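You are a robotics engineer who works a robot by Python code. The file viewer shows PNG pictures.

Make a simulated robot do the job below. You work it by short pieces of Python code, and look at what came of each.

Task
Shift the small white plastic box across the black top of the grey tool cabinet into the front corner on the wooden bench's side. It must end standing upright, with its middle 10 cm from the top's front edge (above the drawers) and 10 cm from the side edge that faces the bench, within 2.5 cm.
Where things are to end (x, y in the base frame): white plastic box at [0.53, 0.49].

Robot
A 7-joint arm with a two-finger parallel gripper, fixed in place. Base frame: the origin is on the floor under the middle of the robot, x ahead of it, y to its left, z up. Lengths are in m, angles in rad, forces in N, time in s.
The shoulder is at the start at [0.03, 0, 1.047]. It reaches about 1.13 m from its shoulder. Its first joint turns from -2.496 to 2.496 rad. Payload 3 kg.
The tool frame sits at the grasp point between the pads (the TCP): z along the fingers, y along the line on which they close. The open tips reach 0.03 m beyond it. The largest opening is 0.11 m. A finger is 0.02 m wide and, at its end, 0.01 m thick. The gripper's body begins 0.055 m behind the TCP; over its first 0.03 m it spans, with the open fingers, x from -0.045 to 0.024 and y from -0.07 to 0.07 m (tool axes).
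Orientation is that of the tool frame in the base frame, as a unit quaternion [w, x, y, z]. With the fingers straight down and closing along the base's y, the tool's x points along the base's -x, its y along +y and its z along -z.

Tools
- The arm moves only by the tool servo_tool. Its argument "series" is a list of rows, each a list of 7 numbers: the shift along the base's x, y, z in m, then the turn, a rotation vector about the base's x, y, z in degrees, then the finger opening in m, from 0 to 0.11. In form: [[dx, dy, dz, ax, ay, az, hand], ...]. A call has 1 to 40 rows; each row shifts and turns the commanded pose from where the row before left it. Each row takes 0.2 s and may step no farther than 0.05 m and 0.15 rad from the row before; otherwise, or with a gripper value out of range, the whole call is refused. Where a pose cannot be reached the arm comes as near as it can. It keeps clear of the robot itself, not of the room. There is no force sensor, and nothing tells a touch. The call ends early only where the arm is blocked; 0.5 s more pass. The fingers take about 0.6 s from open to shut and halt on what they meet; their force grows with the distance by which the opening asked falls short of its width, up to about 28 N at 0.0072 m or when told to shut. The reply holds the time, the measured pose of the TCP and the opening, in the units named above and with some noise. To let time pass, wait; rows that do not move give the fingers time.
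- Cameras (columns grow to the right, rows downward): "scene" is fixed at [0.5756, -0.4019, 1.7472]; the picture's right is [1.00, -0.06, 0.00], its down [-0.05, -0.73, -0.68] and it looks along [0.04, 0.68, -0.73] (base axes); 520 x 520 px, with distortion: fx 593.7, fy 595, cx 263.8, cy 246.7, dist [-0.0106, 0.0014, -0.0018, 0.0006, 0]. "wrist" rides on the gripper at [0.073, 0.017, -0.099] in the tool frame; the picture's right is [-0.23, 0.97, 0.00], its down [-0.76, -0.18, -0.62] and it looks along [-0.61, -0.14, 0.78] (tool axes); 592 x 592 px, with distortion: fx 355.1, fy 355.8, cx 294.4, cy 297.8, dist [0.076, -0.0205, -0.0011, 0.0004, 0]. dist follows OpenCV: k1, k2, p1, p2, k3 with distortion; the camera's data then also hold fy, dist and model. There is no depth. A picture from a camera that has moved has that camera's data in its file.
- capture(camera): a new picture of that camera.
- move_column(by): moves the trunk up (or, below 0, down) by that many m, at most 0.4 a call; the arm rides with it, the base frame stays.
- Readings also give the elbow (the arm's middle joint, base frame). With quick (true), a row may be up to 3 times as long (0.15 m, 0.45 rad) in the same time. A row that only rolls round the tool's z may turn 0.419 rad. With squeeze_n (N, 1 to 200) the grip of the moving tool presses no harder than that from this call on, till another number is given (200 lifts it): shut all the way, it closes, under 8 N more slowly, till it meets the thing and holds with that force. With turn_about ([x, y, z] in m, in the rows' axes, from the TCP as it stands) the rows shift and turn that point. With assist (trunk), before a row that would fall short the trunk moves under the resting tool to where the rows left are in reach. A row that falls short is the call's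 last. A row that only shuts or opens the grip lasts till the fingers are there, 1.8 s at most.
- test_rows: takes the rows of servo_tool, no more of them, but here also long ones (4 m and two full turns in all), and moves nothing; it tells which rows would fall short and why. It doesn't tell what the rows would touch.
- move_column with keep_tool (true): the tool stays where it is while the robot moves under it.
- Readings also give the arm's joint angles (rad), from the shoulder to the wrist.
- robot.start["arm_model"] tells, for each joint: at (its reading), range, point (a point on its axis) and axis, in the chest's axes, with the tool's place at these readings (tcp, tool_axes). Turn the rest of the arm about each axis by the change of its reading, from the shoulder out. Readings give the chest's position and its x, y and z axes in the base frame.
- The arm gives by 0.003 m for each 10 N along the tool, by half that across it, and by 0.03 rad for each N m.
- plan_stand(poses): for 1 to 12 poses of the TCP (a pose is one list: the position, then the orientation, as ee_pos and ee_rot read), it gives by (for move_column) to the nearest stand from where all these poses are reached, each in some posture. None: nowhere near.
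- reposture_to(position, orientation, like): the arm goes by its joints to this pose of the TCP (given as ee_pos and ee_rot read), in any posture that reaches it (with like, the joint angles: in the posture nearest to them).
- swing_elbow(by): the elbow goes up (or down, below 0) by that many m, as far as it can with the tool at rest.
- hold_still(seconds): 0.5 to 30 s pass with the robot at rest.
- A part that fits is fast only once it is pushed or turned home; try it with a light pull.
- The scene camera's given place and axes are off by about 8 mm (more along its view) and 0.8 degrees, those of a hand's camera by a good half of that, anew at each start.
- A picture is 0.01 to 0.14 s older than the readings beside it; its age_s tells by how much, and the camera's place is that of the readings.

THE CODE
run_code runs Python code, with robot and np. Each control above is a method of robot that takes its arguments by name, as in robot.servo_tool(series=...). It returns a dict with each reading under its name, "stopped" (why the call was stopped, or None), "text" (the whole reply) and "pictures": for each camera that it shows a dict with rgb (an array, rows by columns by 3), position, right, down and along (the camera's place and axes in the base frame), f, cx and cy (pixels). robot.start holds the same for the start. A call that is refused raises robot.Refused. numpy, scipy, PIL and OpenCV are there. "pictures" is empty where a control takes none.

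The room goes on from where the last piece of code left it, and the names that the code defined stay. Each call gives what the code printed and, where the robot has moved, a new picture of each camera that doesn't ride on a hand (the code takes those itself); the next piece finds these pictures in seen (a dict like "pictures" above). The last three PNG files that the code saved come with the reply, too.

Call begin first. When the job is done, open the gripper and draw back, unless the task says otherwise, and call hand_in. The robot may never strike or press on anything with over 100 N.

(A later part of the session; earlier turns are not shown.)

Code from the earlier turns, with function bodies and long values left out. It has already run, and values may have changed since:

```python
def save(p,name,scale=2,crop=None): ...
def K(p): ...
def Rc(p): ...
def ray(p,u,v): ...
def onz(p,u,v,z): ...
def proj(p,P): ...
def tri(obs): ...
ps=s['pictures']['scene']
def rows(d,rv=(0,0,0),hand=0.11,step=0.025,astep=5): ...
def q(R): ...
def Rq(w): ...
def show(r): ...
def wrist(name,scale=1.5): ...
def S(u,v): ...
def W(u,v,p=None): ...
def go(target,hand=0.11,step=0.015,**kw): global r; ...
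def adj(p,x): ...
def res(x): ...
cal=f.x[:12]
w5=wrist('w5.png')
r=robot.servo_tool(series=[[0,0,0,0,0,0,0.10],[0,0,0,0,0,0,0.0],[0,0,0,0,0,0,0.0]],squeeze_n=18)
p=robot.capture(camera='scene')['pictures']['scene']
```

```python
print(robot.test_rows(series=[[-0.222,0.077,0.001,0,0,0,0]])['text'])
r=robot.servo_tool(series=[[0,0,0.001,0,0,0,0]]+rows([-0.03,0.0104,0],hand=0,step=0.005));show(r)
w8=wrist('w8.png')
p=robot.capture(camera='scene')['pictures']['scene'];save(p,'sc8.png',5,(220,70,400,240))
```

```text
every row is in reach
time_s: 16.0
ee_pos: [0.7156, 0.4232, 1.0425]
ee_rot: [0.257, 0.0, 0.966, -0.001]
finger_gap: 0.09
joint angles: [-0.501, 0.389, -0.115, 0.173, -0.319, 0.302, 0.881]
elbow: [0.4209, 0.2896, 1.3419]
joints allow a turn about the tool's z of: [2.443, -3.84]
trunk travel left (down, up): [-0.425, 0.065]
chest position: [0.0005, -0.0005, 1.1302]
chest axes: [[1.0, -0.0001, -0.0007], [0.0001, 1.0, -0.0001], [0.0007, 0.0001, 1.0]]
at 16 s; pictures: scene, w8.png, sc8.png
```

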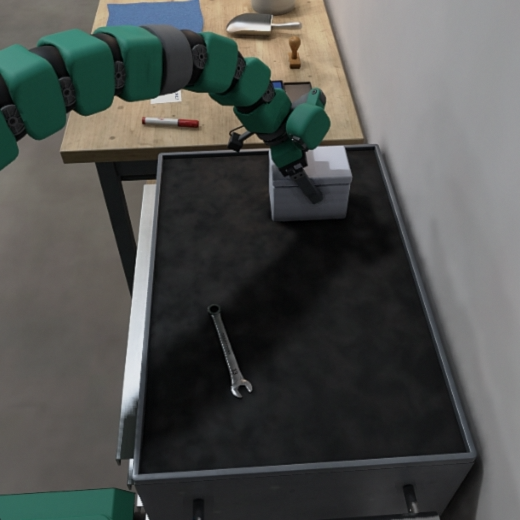

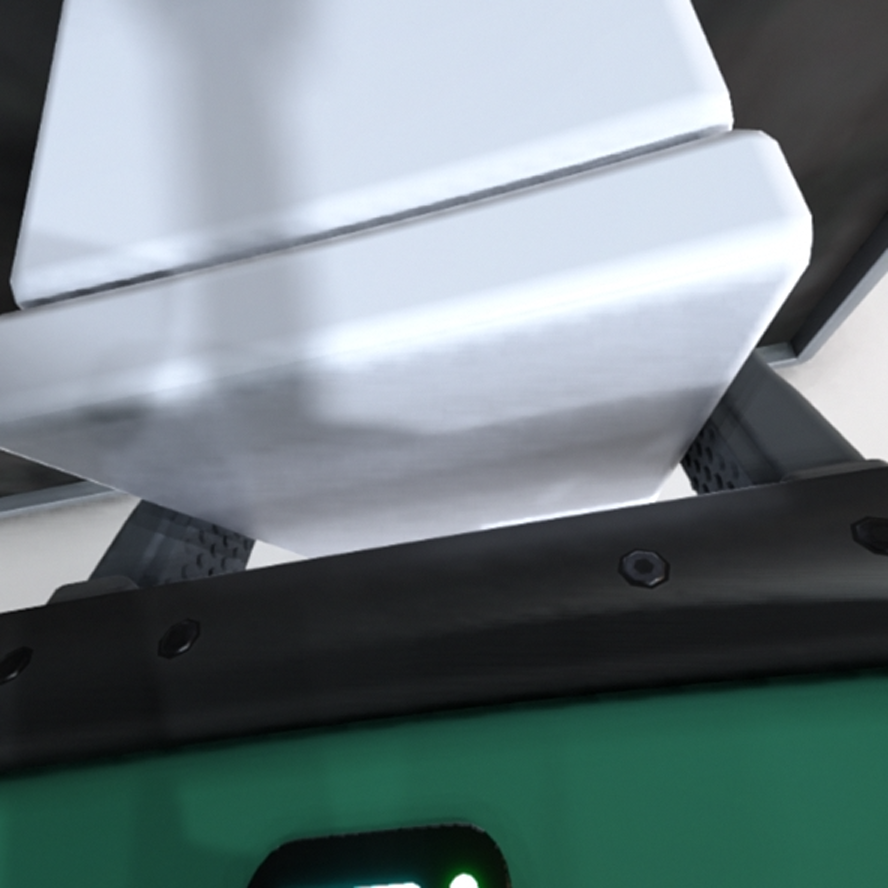

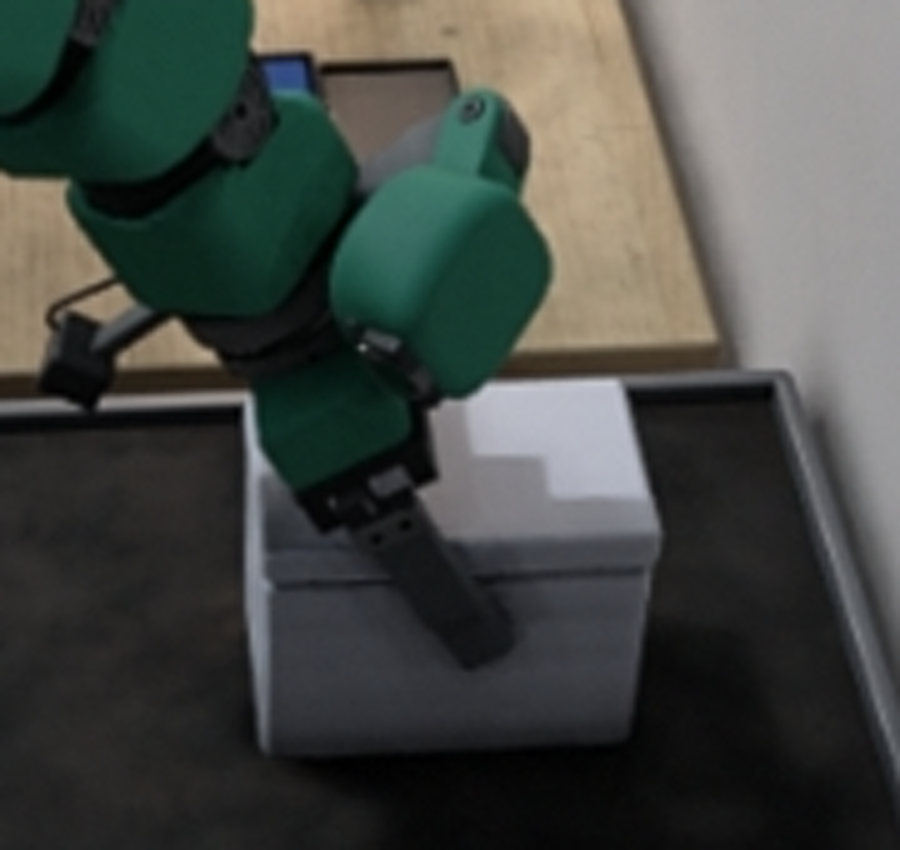

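```python
r=robot.servo_tool(series=rows([-0.19,0.0646,0],hand=0,step=0.007));show(r)
w9=wrist('w9.png')
p=robot.capture(camera='scene')['pictures']['scene'];save(p,'sc9.png',5,(130,70,310,240))
```

```text
time_s: 22.3
ee_pos: [0.5249, 0.4879, 1.0442]
ee_rot: [0.256, 0.0, 0.967, -0.001]
finger_gap: 0.09
joint angles: [-0.555, 0.295, -0.34, 0.302, -0.096, 0.239, 1.223]
elbow: [0.2689, 0.3544, 1.3986]
joints allow a turn about the tool's z of: [1.745, -4.363]
trunk travel left (down, up): [-0.425, 0.065]
chest position: [0.0002, 0.0004, 1.1504]
chest axes: [[1.0, 0.0, -0.0006], [0.0, 1.0, -0.0001], [0.0006, 0.0001, 1.0]]
at 22 s; pictures: scene, w9.png, sc9.png
```

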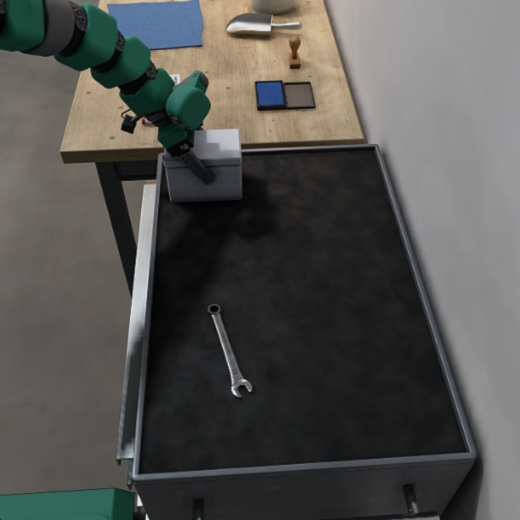

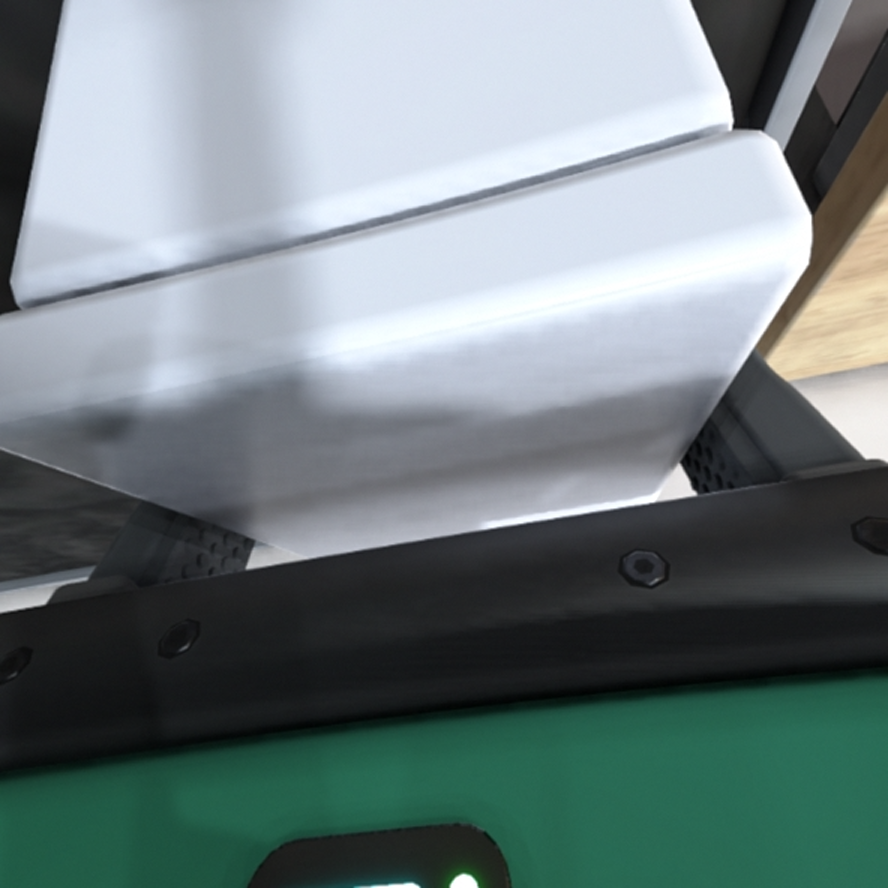

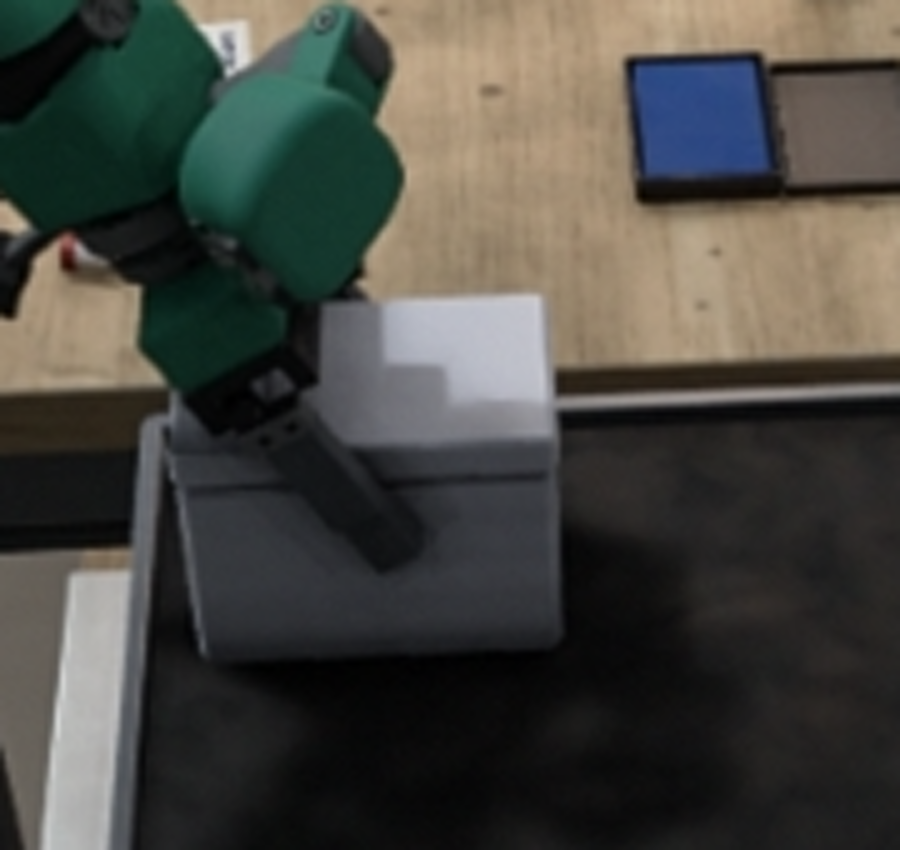

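```python
def S9(u,v): return (130+(u+.5)/5-.5,70+(v+.5)/5-.5)
for nm,pc,zt,zr in (('fit',adj(ps,cal[:6]),1.061,0.966),('raw',ps,1.068,0.979)):
    a,b,c=[onz(pc,*S9(u,v),zt) for u,v in [(168,455),(558,436),(543,294)]]
    cen=(a+c)/2; co=onz(pc,*S9(143,418),zr); fr=onz(pc,134,478.5,zr)
    print(nm,a,b,c,'centre',cen,'corner',co,fr,'dist',cen[0]-co[0],co[1]-cen[1])
```

```text
fit [0.46   0.4439 1.061 ] [0.6007 0.4456 1.061 ] [0.5988 0.5313 1.061 ] centre [0.5294 0.4876 1.061 ] corner [0.4321 0.5864 0.966 ] [ 0.4334 -0.0913  0.966 ] dist 0.09727530093763126 0.09879172355645527
raw [0.4482 0.4553 1.068 ] [0.5896 0.4571 1.068 ] [0.5871 0.5442 1.068 ] centre [0.5176 0.4997 1.068 ] corner [0.4199 0.5927 0.979 ] [ 0.4265 -0.0864  0.979 ] dist 0.09778058859366129 0.09291239312714517
at 22 s; pictures: none, as the robot has not moved
```

```python
r=robot.servo_tool(series=[[0,0,-0.0015,0,0,0,0],[0,0,0,0,0,0,0],[0,0,0,0,0,0,0.095],[0,0,0,0,0,0,0.11],[0,0,0,0,0,0,0.11]]);print(r['ee_pos'],r['finger_gap'])
if r['finger_gap']>0.107:
    se=rows([-0.04,0,0.09],step=0.01)+rows([-0.09,0,0.07],step=0.02)
    t=robot.test_rows(series=se)['text'];print(t)
    if 'every row' in t:
        r=robot.servo_tool(series=se);show(r)
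w10=wrist('w10.png')
p=robot.capture(camera='scene')['pictures']['scene'];save(p,'sc10.png',5,(130,70,310,240))
```

```text
[0.5241, 0.4878, 1.0428] 0.1097
every row is in reach
time_s: 27.5
ee_pos: [0.3932, 0.486, 1.2022]
ee_rot: [0.257, 0.0, 0.966, 0.0]
finger_gap: 0.1097
joint angles: [-0.798, 0.162, -0.312, 0.353, 0.082, 0.312, 1.143]
elbow: [0.1322, 0.3285, 1.5176]
joints allow a turn about the tool's z of: [2.094, -4.538]
trunk travel left (down, up): [-0.437, 0.053]
chest position: [0.0001, 0.0004, 1.1504]
chest axes: [[1.0, 0.0, -0.0005], [0.0, 1.0, -0.0001], [0.0005, 0.0001, 1.0]]
at 27 s; pictures: scene, w10.png, sc10.png
```

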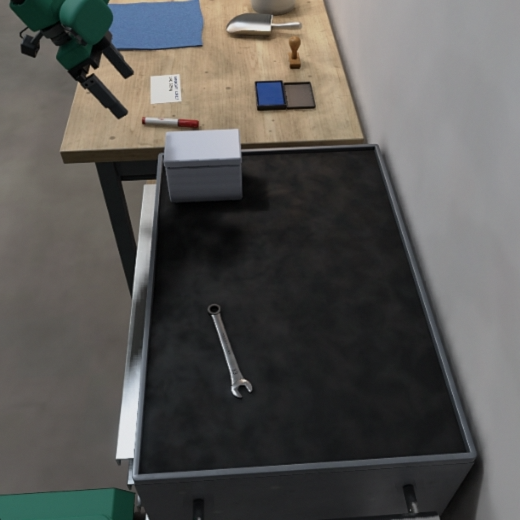

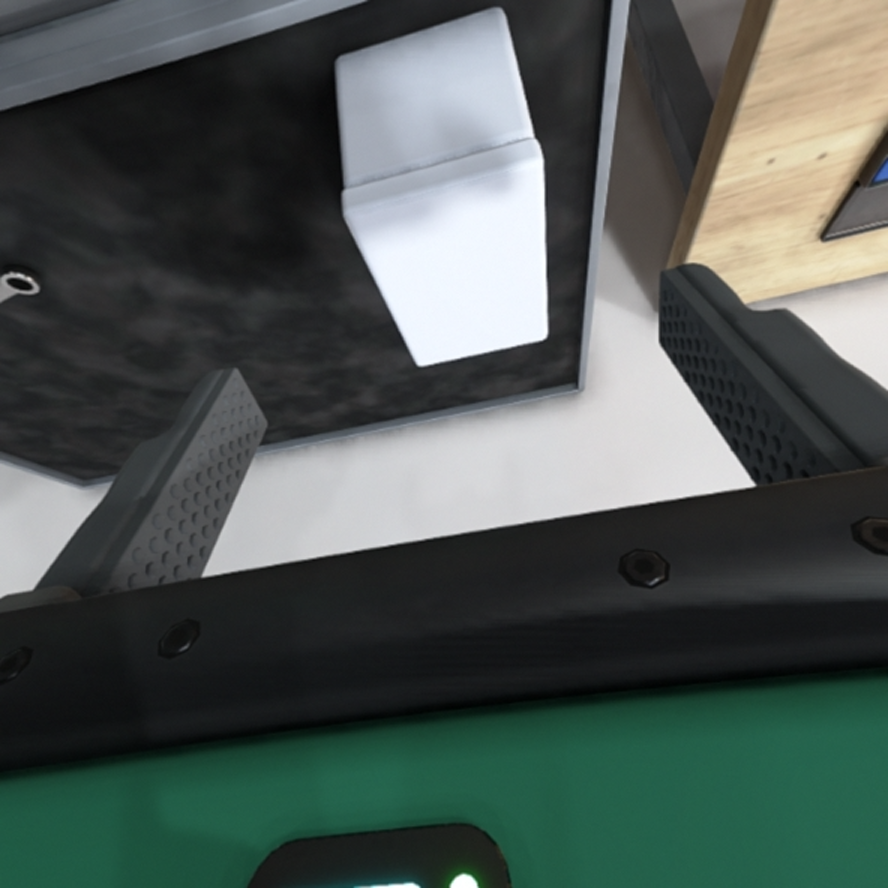

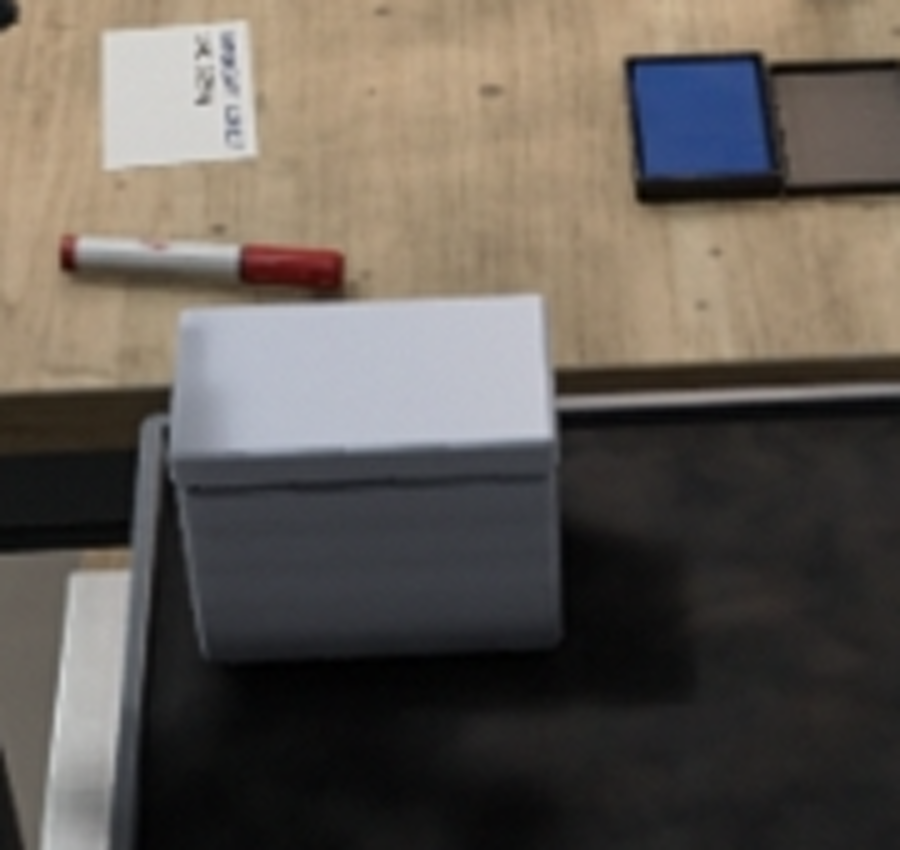

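```python
pa=adj(ps,cal[:6]);wa=adj(w10,cal[6:])
P=[tri([(pa,*S9(*a)),W(*b,wa)])[0] for a,b in [((170,458),(342,213)),((180,311),(544,158)),((558,437),(418,367)),((543,294),(549,338))]]
print(np.array(P),np.mean(P,0))
print('side edge',onz(*W(630,0,wa),0.968),onz(*W(584,390,wa),0.968),'front rim',onz(*W(0,95,wa),0.968))
```

```text
[[0.4608 0.4417 1.0613]
 [0.4607 0.5312 1.06  ]
 [0.6002 0.4423 1.0624]
 [0.5989 0.5316 1.0611]] [0.5302 0.4867 1.0612]
side edge [0.4722 0.5877 0.968 ] [0.8852 0.5868 0.968 ] front rim [0.4337 0.2829 0.968 ]
at 27 s; pictures: none, as the robot has not moved
```

Request:
hand_in()

```text
Handed in.
```

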